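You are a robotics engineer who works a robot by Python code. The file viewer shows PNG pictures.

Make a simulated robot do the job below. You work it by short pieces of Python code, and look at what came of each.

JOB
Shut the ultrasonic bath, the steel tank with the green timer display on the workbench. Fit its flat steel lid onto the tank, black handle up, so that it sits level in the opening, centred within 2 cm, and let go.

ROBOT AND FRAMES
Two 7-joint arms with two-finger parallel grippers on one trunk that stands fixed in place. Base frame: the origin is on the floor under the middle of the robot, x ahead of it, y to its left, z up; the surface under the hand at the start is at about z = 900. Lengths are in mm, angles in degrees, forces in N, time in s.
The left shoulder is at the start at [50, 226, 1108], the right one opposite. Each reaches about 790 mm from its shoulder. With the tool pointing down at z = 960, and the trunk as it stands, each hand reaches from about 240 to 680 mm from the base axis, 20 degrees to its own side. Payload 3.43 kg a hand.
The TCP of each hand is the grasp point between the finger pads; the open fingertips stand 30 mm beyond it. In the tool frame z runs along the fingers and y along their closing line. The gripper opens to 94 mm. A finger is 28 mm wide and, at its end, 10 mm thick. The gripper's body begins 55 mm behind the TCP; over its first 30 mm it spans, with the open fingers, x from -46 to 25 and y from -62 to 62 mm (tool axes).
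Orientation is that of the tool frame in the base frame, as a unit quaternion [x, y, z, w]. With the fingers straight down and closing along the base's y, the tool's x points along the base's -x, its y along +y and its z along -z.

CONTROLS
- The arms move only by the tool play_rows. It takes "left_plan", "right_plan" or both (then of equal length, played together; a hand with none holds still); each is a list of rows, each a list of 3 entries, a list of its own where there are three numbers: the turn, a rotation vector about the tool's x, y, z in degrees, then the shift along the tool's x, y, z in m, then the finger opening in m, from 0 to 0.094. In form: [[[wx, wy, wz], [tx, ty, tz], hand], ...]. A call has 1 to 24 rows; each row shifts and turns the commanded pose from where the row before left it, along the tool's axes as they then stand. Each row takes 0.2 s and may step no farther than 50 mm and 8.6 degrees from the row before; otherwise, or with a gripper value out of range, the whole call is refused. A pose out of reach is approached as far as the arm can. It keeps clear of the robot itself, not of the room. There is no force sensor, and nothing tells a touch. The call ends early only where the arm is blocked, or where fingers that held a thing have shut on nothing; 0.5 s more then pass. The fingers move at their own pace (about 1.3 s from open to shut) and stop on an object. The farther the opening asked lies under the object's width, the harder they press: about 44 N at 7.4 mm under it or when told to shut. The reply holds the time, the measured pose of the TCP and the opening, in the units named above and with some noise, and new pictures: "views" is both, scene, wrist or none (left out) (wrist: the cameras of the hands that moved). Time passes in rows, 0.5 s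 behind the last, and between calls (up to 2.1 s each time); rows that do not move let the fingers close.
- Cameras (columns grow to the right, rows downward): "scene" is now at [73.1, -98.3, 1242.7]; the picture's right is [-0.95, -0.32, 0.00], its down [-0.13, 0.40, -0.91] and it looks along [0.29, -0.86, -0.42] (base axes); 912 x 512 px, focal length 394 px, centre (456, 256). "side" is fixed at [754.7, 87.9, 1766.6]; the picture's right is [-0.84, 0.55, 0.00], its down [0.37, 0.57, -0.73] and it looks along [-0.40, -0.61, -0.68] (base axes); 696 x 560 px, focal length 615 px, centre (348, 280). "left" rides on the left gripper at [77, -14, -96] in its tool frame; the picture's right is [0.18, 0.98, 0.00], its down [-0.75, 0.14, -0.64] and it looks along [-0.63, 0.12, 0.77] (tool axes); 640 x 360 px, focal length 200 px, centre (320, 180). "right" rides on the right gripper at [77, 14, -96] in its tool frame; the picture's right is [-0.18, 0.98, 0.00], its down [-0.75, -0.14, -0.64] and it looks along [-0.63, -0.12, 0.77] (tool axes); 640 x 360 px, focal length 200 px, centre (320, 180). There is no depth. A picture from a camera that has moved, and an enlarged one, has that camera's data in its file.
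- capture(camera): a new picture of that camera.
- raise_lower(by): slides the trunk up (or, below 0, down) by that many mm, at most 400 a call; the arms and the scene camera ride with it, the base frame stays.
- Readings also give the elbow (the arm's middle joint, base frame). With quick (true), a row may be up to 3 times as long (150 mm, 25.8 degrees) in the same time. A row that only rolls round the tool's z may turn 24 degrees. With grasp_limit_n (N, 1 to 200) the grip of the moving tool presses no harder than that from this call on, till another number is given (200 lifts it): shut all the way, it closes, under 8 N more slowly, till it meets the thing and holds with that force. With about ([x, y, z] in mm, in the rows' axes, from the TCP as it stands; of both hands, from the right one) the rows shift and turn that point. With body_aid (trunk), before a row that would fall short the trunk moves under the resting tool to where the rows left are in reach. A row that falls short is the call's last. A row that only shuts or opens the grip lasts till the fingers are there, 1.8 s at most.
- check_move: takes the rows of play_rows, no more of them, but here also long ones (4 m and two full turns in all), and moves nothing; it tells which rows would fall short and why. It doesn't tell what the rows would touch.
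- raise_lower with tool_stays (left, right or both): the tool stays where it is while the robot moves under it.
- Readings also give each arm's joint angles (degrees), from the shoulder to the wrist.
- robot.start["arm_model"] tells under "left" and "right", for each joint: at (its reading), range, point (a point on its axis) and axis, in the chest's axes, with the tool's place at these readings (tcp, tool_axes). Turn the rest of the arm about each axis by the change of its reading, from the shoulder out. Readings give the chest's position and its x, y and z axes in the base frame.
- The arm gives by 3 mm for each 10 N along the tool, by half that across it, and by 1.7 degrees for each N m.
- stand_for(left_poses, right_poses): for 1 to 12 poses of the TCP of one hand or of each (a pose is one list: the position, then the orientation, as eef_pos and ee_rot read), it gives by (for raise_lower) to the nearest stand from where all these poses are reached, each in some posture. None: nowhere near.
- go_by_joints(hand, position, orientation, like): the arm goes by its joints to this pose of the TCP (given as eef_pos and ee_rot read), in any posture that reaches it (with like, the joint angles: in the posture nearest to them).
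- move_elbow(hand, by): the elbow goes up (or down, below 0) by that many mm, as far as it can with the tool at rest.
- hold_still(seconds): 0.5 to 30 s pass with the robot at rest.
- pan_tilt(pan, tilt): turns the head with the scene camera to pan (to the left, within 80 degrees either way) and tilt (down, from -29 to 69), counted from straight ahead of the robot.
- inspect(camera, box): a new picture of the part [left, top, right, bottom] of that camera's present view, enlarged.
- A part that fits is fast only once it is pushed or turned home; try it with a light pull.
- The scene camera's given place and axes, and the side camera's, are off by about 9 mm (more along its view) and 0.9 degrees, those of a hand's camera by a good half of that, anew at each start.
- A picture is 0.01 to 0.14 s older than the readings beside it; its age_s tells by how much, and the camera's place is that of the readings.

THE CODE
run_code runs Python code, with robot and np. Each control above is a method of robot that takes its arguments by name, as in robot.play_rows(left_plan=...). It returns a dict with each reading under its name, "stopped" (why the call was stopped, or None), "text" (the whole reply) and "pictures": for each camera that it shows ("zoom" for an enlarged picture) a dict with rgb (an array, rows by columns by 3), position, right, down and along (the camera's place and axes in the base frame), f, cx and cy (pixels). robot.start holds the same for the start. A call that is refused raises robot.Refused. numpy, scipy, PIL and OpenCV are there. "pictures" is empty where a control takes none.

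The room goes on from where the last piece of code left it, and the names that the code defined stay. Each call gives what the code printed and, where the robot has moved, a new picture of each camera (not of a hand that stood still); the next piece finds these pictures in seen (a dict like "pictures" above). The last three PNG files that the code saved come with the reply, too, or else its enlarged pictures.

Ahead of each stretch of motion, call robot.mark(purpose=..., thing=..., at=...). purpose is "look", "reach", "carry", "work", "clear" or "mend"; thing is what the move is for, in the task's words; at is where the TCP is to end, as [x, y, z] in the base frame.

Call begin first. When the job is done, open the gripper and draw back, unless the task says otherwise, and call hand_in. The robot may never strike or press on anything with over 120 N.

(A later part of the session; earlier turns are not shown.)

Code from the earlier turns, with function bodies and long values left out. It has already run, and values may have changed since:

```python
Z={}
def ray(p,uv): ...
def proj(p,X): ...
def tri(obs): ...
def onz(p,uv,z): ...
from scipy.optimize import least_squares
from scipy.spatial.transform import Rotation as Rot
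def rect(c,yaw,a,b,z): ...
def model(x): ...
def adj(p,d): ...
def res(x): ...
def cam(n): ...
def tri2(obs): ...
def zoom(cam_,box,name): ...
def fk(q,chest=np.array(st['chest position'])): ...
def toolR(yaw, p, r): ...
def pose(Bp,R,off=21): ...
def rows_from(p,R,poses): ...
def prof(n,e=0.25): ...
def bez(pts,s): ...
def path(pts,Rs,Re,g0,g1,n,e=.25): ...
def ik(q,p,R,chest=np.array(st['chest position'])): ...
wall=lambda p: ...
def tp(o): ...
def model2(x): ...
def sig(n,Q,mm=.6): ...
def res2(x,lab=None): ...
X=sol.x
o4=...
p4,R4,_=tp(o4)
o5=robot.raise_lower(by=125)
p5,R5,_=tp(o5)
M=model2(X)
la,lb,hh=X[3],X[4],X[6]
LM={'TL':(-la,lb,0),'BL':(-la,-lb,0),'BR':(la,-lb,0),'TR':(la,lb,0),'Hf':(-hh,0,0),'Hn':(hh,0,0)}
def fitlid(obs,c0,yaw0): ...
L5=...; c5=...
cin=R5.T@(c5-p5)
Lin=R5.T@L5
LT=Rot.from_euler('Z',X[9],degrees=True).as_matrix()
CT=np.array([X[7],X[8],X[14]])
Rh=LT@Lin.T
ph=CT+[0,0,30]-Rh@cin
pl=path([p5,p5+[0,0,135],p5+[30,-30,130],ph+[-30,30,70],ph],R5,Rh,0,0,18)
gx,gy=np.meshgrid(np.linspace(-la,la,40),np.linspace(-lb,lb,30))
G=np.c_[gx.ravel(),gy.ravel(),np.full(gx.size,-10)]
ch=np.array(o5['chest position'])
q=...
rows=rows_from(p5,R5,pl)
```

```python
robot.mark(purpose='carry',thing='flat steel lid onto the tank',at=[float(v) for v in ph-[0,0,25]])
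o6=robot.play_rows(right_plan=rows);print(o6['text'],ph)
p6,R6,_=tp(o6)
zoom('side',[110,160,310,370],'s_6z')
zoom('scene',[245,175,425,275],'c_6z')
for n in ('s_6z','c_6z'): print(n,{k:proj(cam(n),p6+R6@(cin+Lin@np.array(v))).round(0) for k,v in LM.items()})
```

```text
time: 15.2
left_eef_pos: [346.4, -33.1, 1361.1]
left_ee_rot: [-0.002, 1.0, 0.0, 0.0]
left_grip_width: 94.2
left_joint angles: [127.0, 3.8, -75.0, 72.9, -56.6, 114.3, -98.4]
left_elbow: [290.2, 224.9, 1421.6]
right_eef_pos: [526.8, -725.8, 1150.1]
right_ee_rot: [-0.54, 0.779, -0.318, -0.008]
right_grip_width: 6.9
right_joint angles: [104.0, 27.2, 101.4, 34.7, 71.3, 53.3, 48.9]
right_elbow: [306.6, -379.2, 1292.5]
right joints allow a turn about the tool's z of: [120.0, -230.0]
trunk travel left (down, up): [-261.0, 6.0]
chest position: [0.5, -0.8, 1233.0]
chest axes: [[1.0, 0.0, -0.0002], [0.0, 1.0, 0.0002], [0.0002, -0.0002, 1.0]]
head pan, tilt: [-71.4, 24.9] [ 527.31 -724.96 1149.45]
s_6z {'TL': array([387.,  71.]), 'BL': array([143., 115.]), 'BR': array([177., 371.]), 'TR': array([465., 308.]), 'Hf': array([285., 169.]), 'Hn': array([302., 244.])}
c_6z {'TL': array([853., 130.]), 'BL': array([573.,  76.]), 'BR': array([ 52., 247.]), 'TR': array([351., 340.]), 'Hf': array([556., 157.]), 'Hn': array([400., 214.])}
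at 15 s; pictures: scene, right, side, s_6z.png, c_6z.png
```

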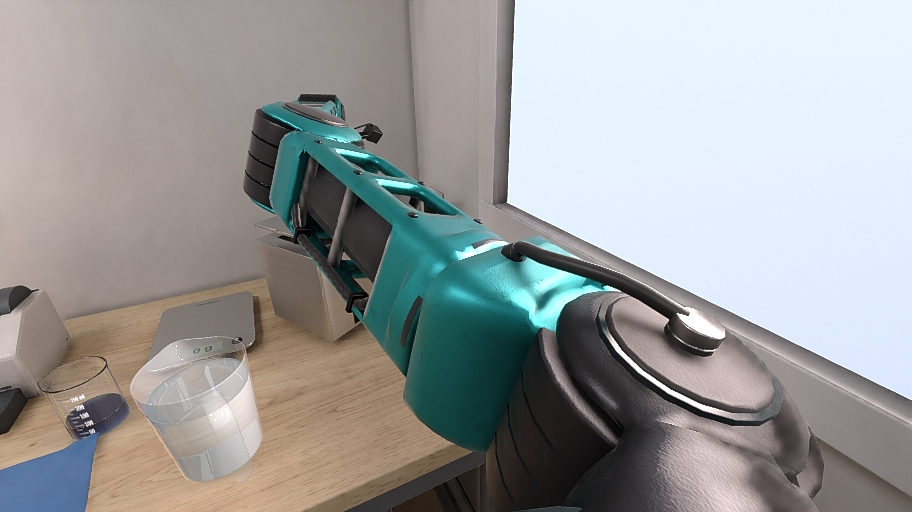

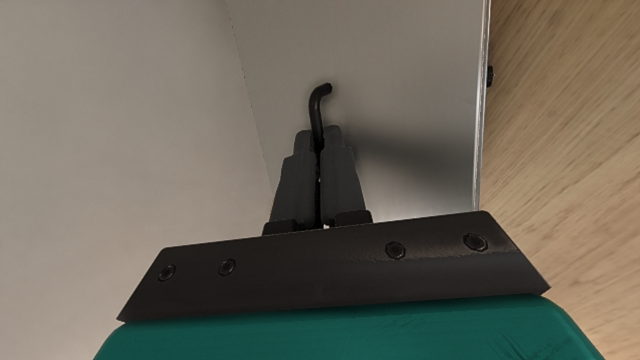

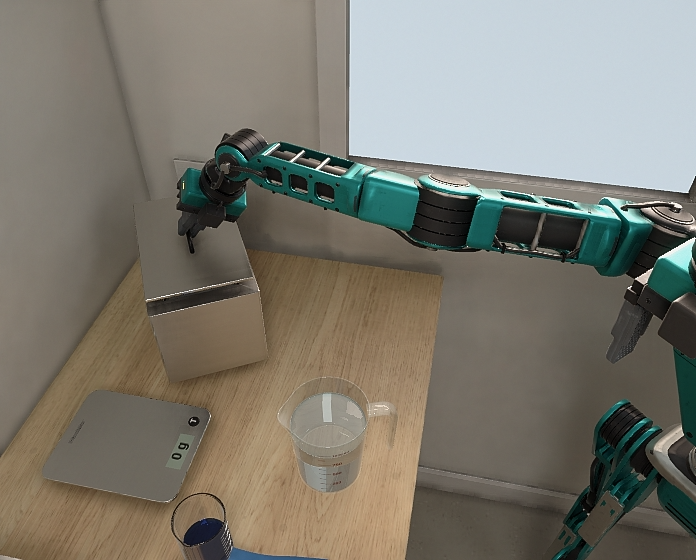

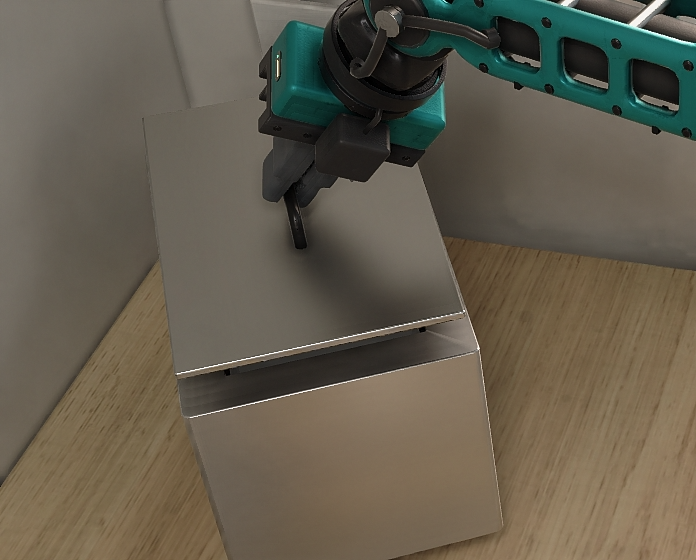

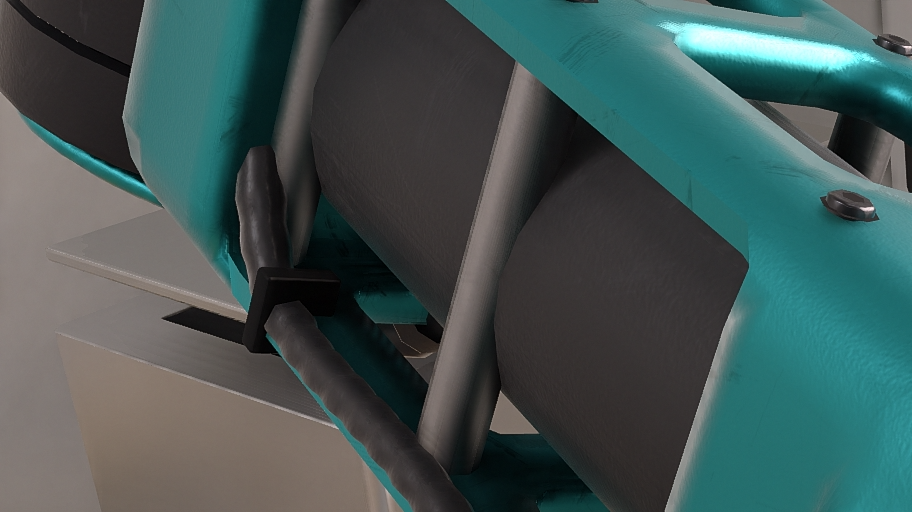

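```python
Z['r_6']=seen['right']
c6,L6=fitlid([('BL','s_6z',(142,117)),('BR','s_6z',(176,374)),('TR','s_6z',(464,311)),('Hn','s_6z',(300,245)),('BR','c_6z',(47,249))],CT+[0,0,30],75.7)
c6k=p6+R6@cin;print('kin',c6k,Rot.from_matrix(R6@Lin).as_euler('ZYX',degrees=True),'tank',CT)
# plate thickness from the earlier enlarged edge picture
A=onz(cam('c_e'),(111,354),X[5])
for t in (3,4,5,6): print(t,proj(cam('c_e'),A-[0,0,t]))
cc=(c6+c6k)/2
mv=CT+[0,0,4.0]-cc;print(mv)
assert np.linalg.norm(mv[:2])<5 and -30<mv[2]<-20
fr=[.15,.38,.6,.77,.89,.96,1.]
pl=[(p6+np.r_[mv[:2]*min(1,f/.6),mv[2]*f],R6,0) for f in fr]
robot.mark(purpose='carry',thing='flat steel lid onto the tank',at=[float(v) for v in p6+mv])
o7=robot.play_rows(right_plan=rows_from(p6,R6,pl));print(o7['text'],p6+mv)
p7,R7,_=tp(o7)
zoom('side',[110,160,310,370],'s_7z')
zoom('side',[138,255,268,335],'s_7e')
zoom('scene',[245,205,335,275],'c_7z')
```

```text
lid [ 536.16 -735.7  1112.76   75.25    0.05    0.18] sd [0.44 0.93 1.03 0.25 0.3  0.53] maxres 0.6
kin [ 534.69 -736.99 1112.64] [75.3  -0.1  -0.04] tank [ 535.23 -736.15 1082.  ]
3 [113.48 366.33]
4 [114.31 370.52]
5 [115.14 374.69]
6 [115.96 378.86]
[ -0.19   0.19 -26.7 ]
time: 16.9
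left_eef_pos: [345.4, -32.0, 1361.9]
left_ee_rot: [-0.002, 1.0, -0.001, 0.0]
left_grip_width: 94.2
left_joint angles: [127.0, 3.8, -75.0, 72.9, -56.7, 114.2, -98.4]
left_elbow: [290.2, 224.9, 1421.6]
right_eef_pos: [524.8, -725.8, 1126.1]
right_ee_rot: [-0.541, 0.778, -0.32, -0.01]
right_grip_width: 6.9
right_joint angles: [101.8, 26.2, 103.4, 37.9, 73.0, 50.1, 46.5]
right_elbow: [309.0, -379.2, 1282.8]
right joints allow a turn about the tool's z of: [120.0, -230.0]
trunk travel left (down, up): [-261.0, 6.0]
chest position: [0.2, -0.6, 1233.1]
chest axes: [[1.0, 0.0, 0.0001], [0.0, 1.0, -0.0001], [-0.0001, 0.0001, 1.0]]
head pan, tilt: [-71.4, 24.9] [ 526.61 -725.61 1123.4 ]
at 17 s; pictures: scene, right, side, s_7z.png, s_7e.png, c_7z.png
```

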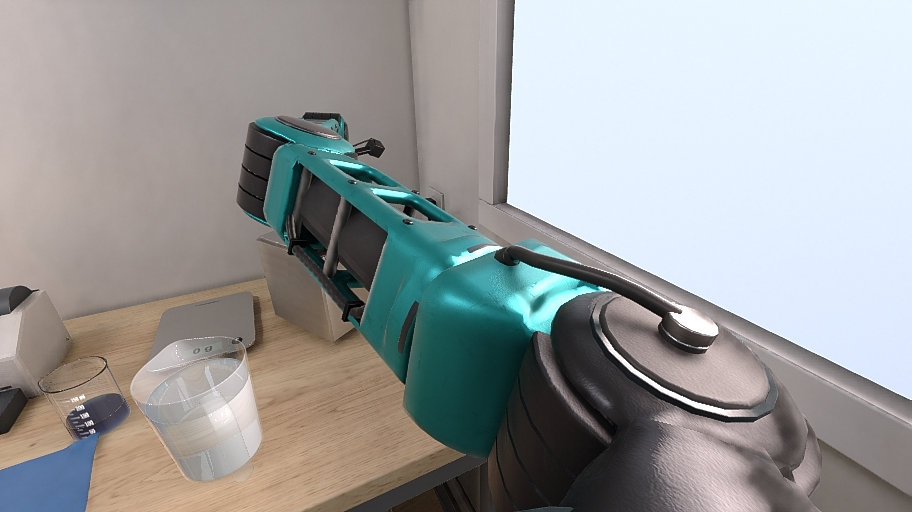

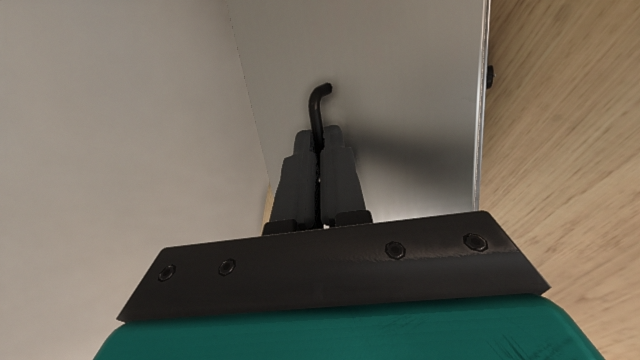

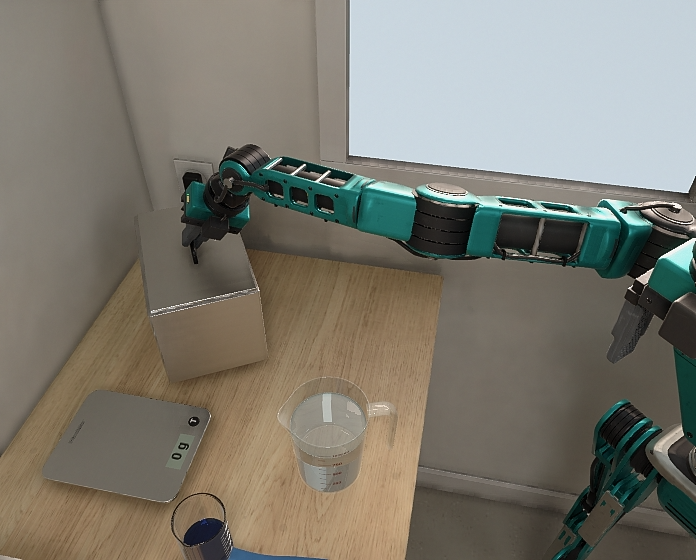

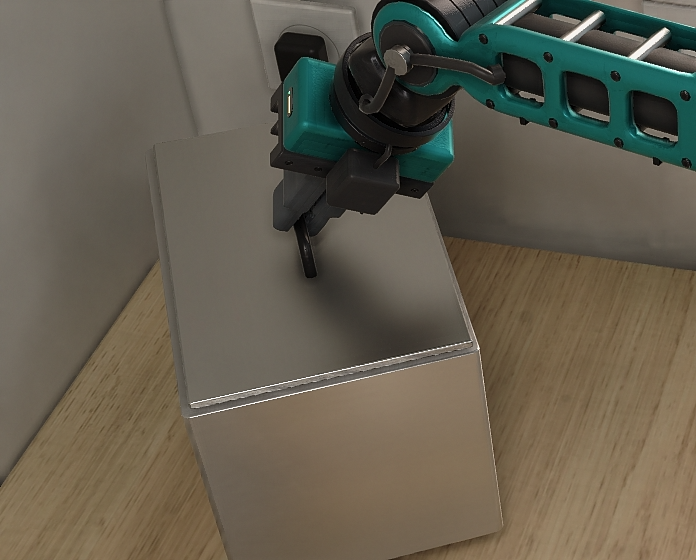

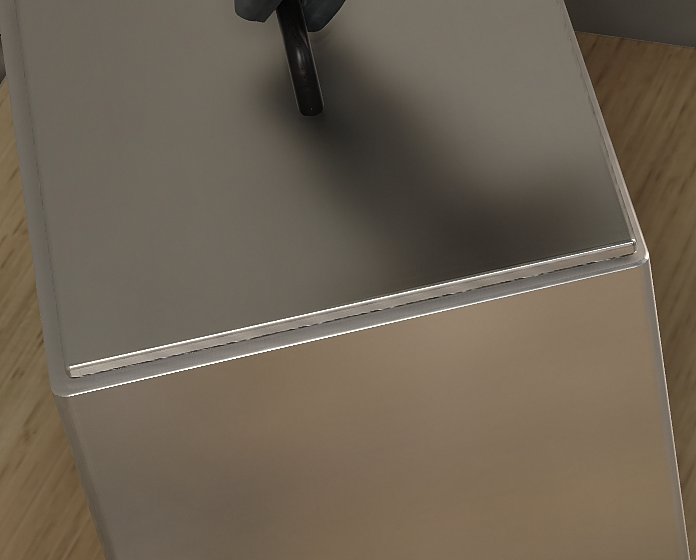

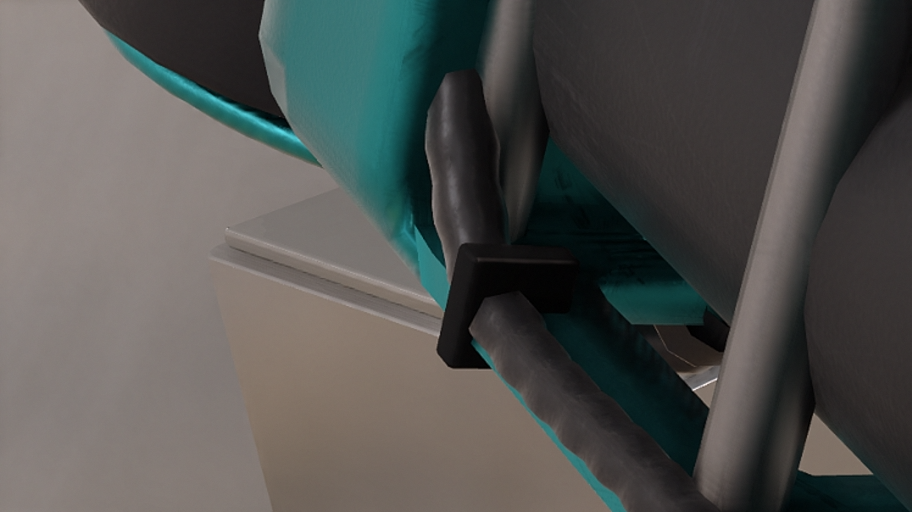

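```python
c7,L7=fitlid([('BL','s_7z',(154,144)),('BR','s_7e',(70,367)),('TR','s_7e',(634,240)),('Hn','s_7e',(311,108)),('BR','c_7z',(224,230))],CT+[0,0,6],75.7)
print('offset from tank',c7-CT)
assert np.linalg.norm((c7-CT)[:2])<6 and (c7-CT)[2]<8
end=p7-95*R7[:,2]+[-15,15,45]
pl=path([p7,p7-50*R7[:,2],end],R7,R7,16,16,9,.35)
pl=[(p,R,g) for (p,R,_),g in zip(pl,[16,16,24,38,52,66,80,94,94])]
rows=[[[0,0,0],[0,0,0],0.016]]+rows_from(p7,R7,pl)
ck=robot.check_move(right_plan=rows)['text'];print(ck)
if 'every row' in ck:
    robot.mark(purpose='clear',thing='flat steel lid',at=[float(v) for v in end])
    o8=robot.play_rows(right_plan=rows);print(o8['text'])
    zoom('side',[110,160,310,370],'s_8z')
    zoom('scene',[245,190,425,290],'c_8z')
```

```text
lid [ 533.67 -735.08 1088.69   75.26    0.34    0.21] sd [0.45 0.95 1.07 0.25 0.31 0.55] maxres 0.6
offset from tank [-1.57  1.07  6.69]
every row is in reach
time: 20.3
left_eef_pos: [345.5, -32.0, 1361.8]
left_ee_rot: [-0.002, 1.0, 0.0, 0.0]
left_grip_width: 94.2
left_joint angles: [127.0, 3.8, -74.9, 72.9, -56.7, 114.3, -98.4]
left_elbow: [290.2, 224.9, 1421.6]
right_eef_pos: [477.9, -661.9, 1243.6]
right_ee_rot: [-0.543, 0.778, -0.317, -0.007]
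right_grip_width: 93.9
right_joint angles: [119.0, 8.7, 97.2, 65.3, 70.8, 56.6, 34.4]
right_elbow: [309.2, -287.5, 1374.6]
right joints allow a turn about the tool's z of: [140.0, -250.0]
trunk travel left (down, up): [-261.0, 6.0]
chest position: [0.3, -0.6, 1233.0]
chest axes: [[1.0, 0.0, 0.0], [0.0, 1.0, 0.0], [0.0, 0.0, 1.0]]
head pan, tilt: [-71.4, 24.9]
at 20 s; pictures: scene, right, side, s_8z.png, c_8z.png
```

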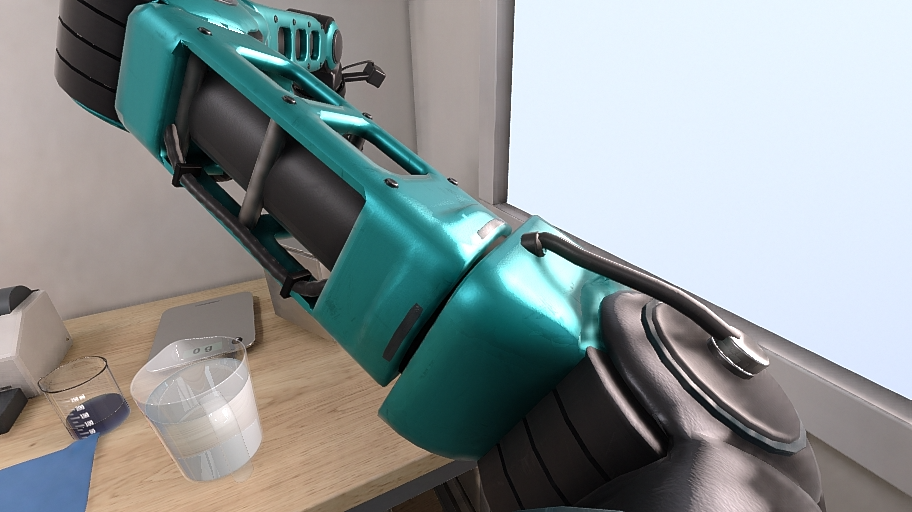

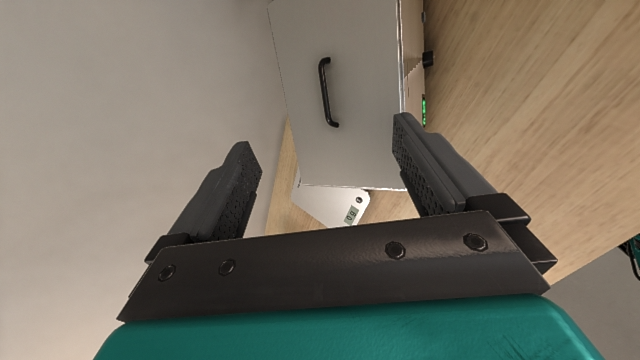

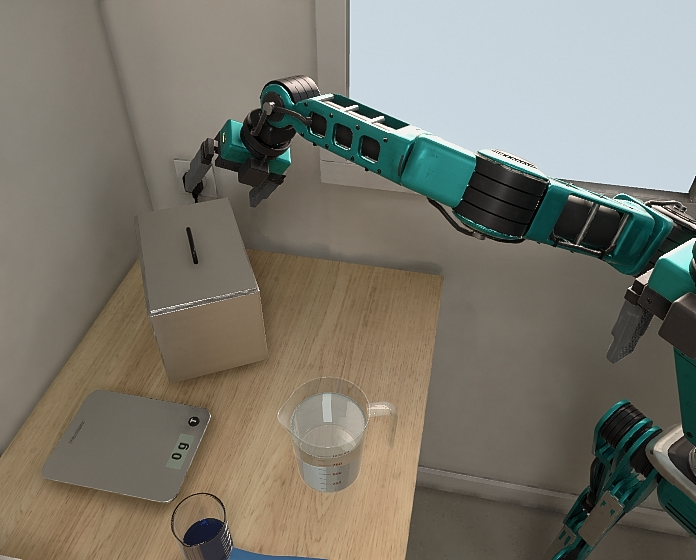

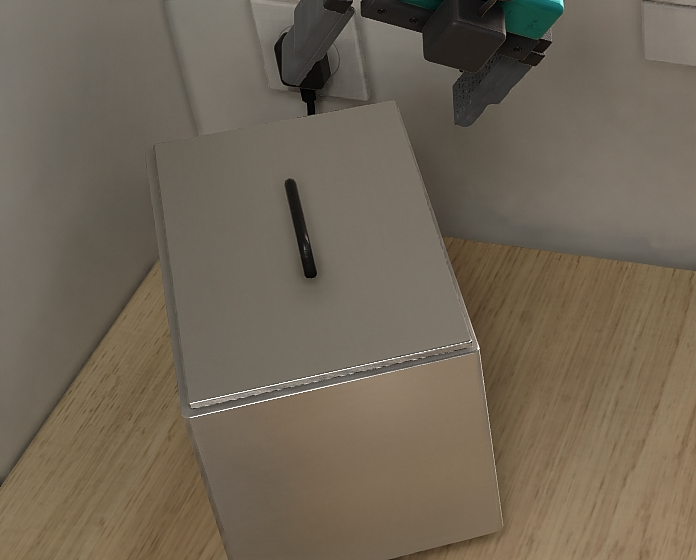

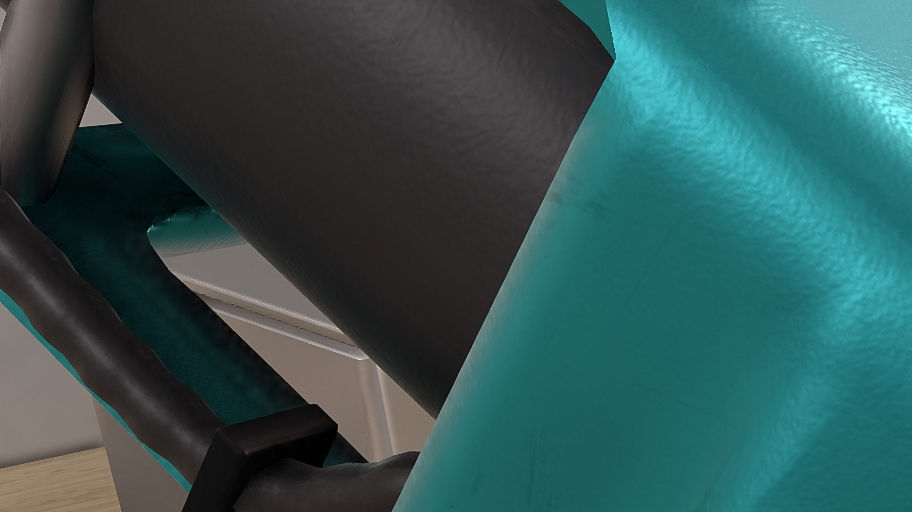

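```python
Z['r_8']=seen['right']
c8,L8=fitlid([('BL','s_8z',(154,144)),('TL','s_8z',(395,100)),('BR','s_8z',(191,404)),('TR','s_8z',(471,341)),('Hn','s_8z',(310,274)),('Hf','r_8',(327,60)),('Hn','r_8',(336,125))],CT+[0,0,6],75.7)
print(c8-CT)
zoom('right',[250,0,460,200],'r_8z')
```

```text
lid [ 533.8  -735.88 1087.87   75.16    0.41    0.14] sd [0.33 0.52 0.63 0.19 0.26 0.44] maxres 1.2
[-1.44  0.28  5.87]
at 20 s; pictures: r_8z.png
```

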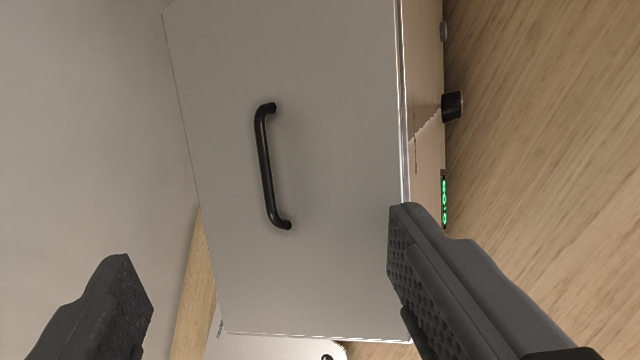

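Request:
hand_in()

```text
Handed in.
```

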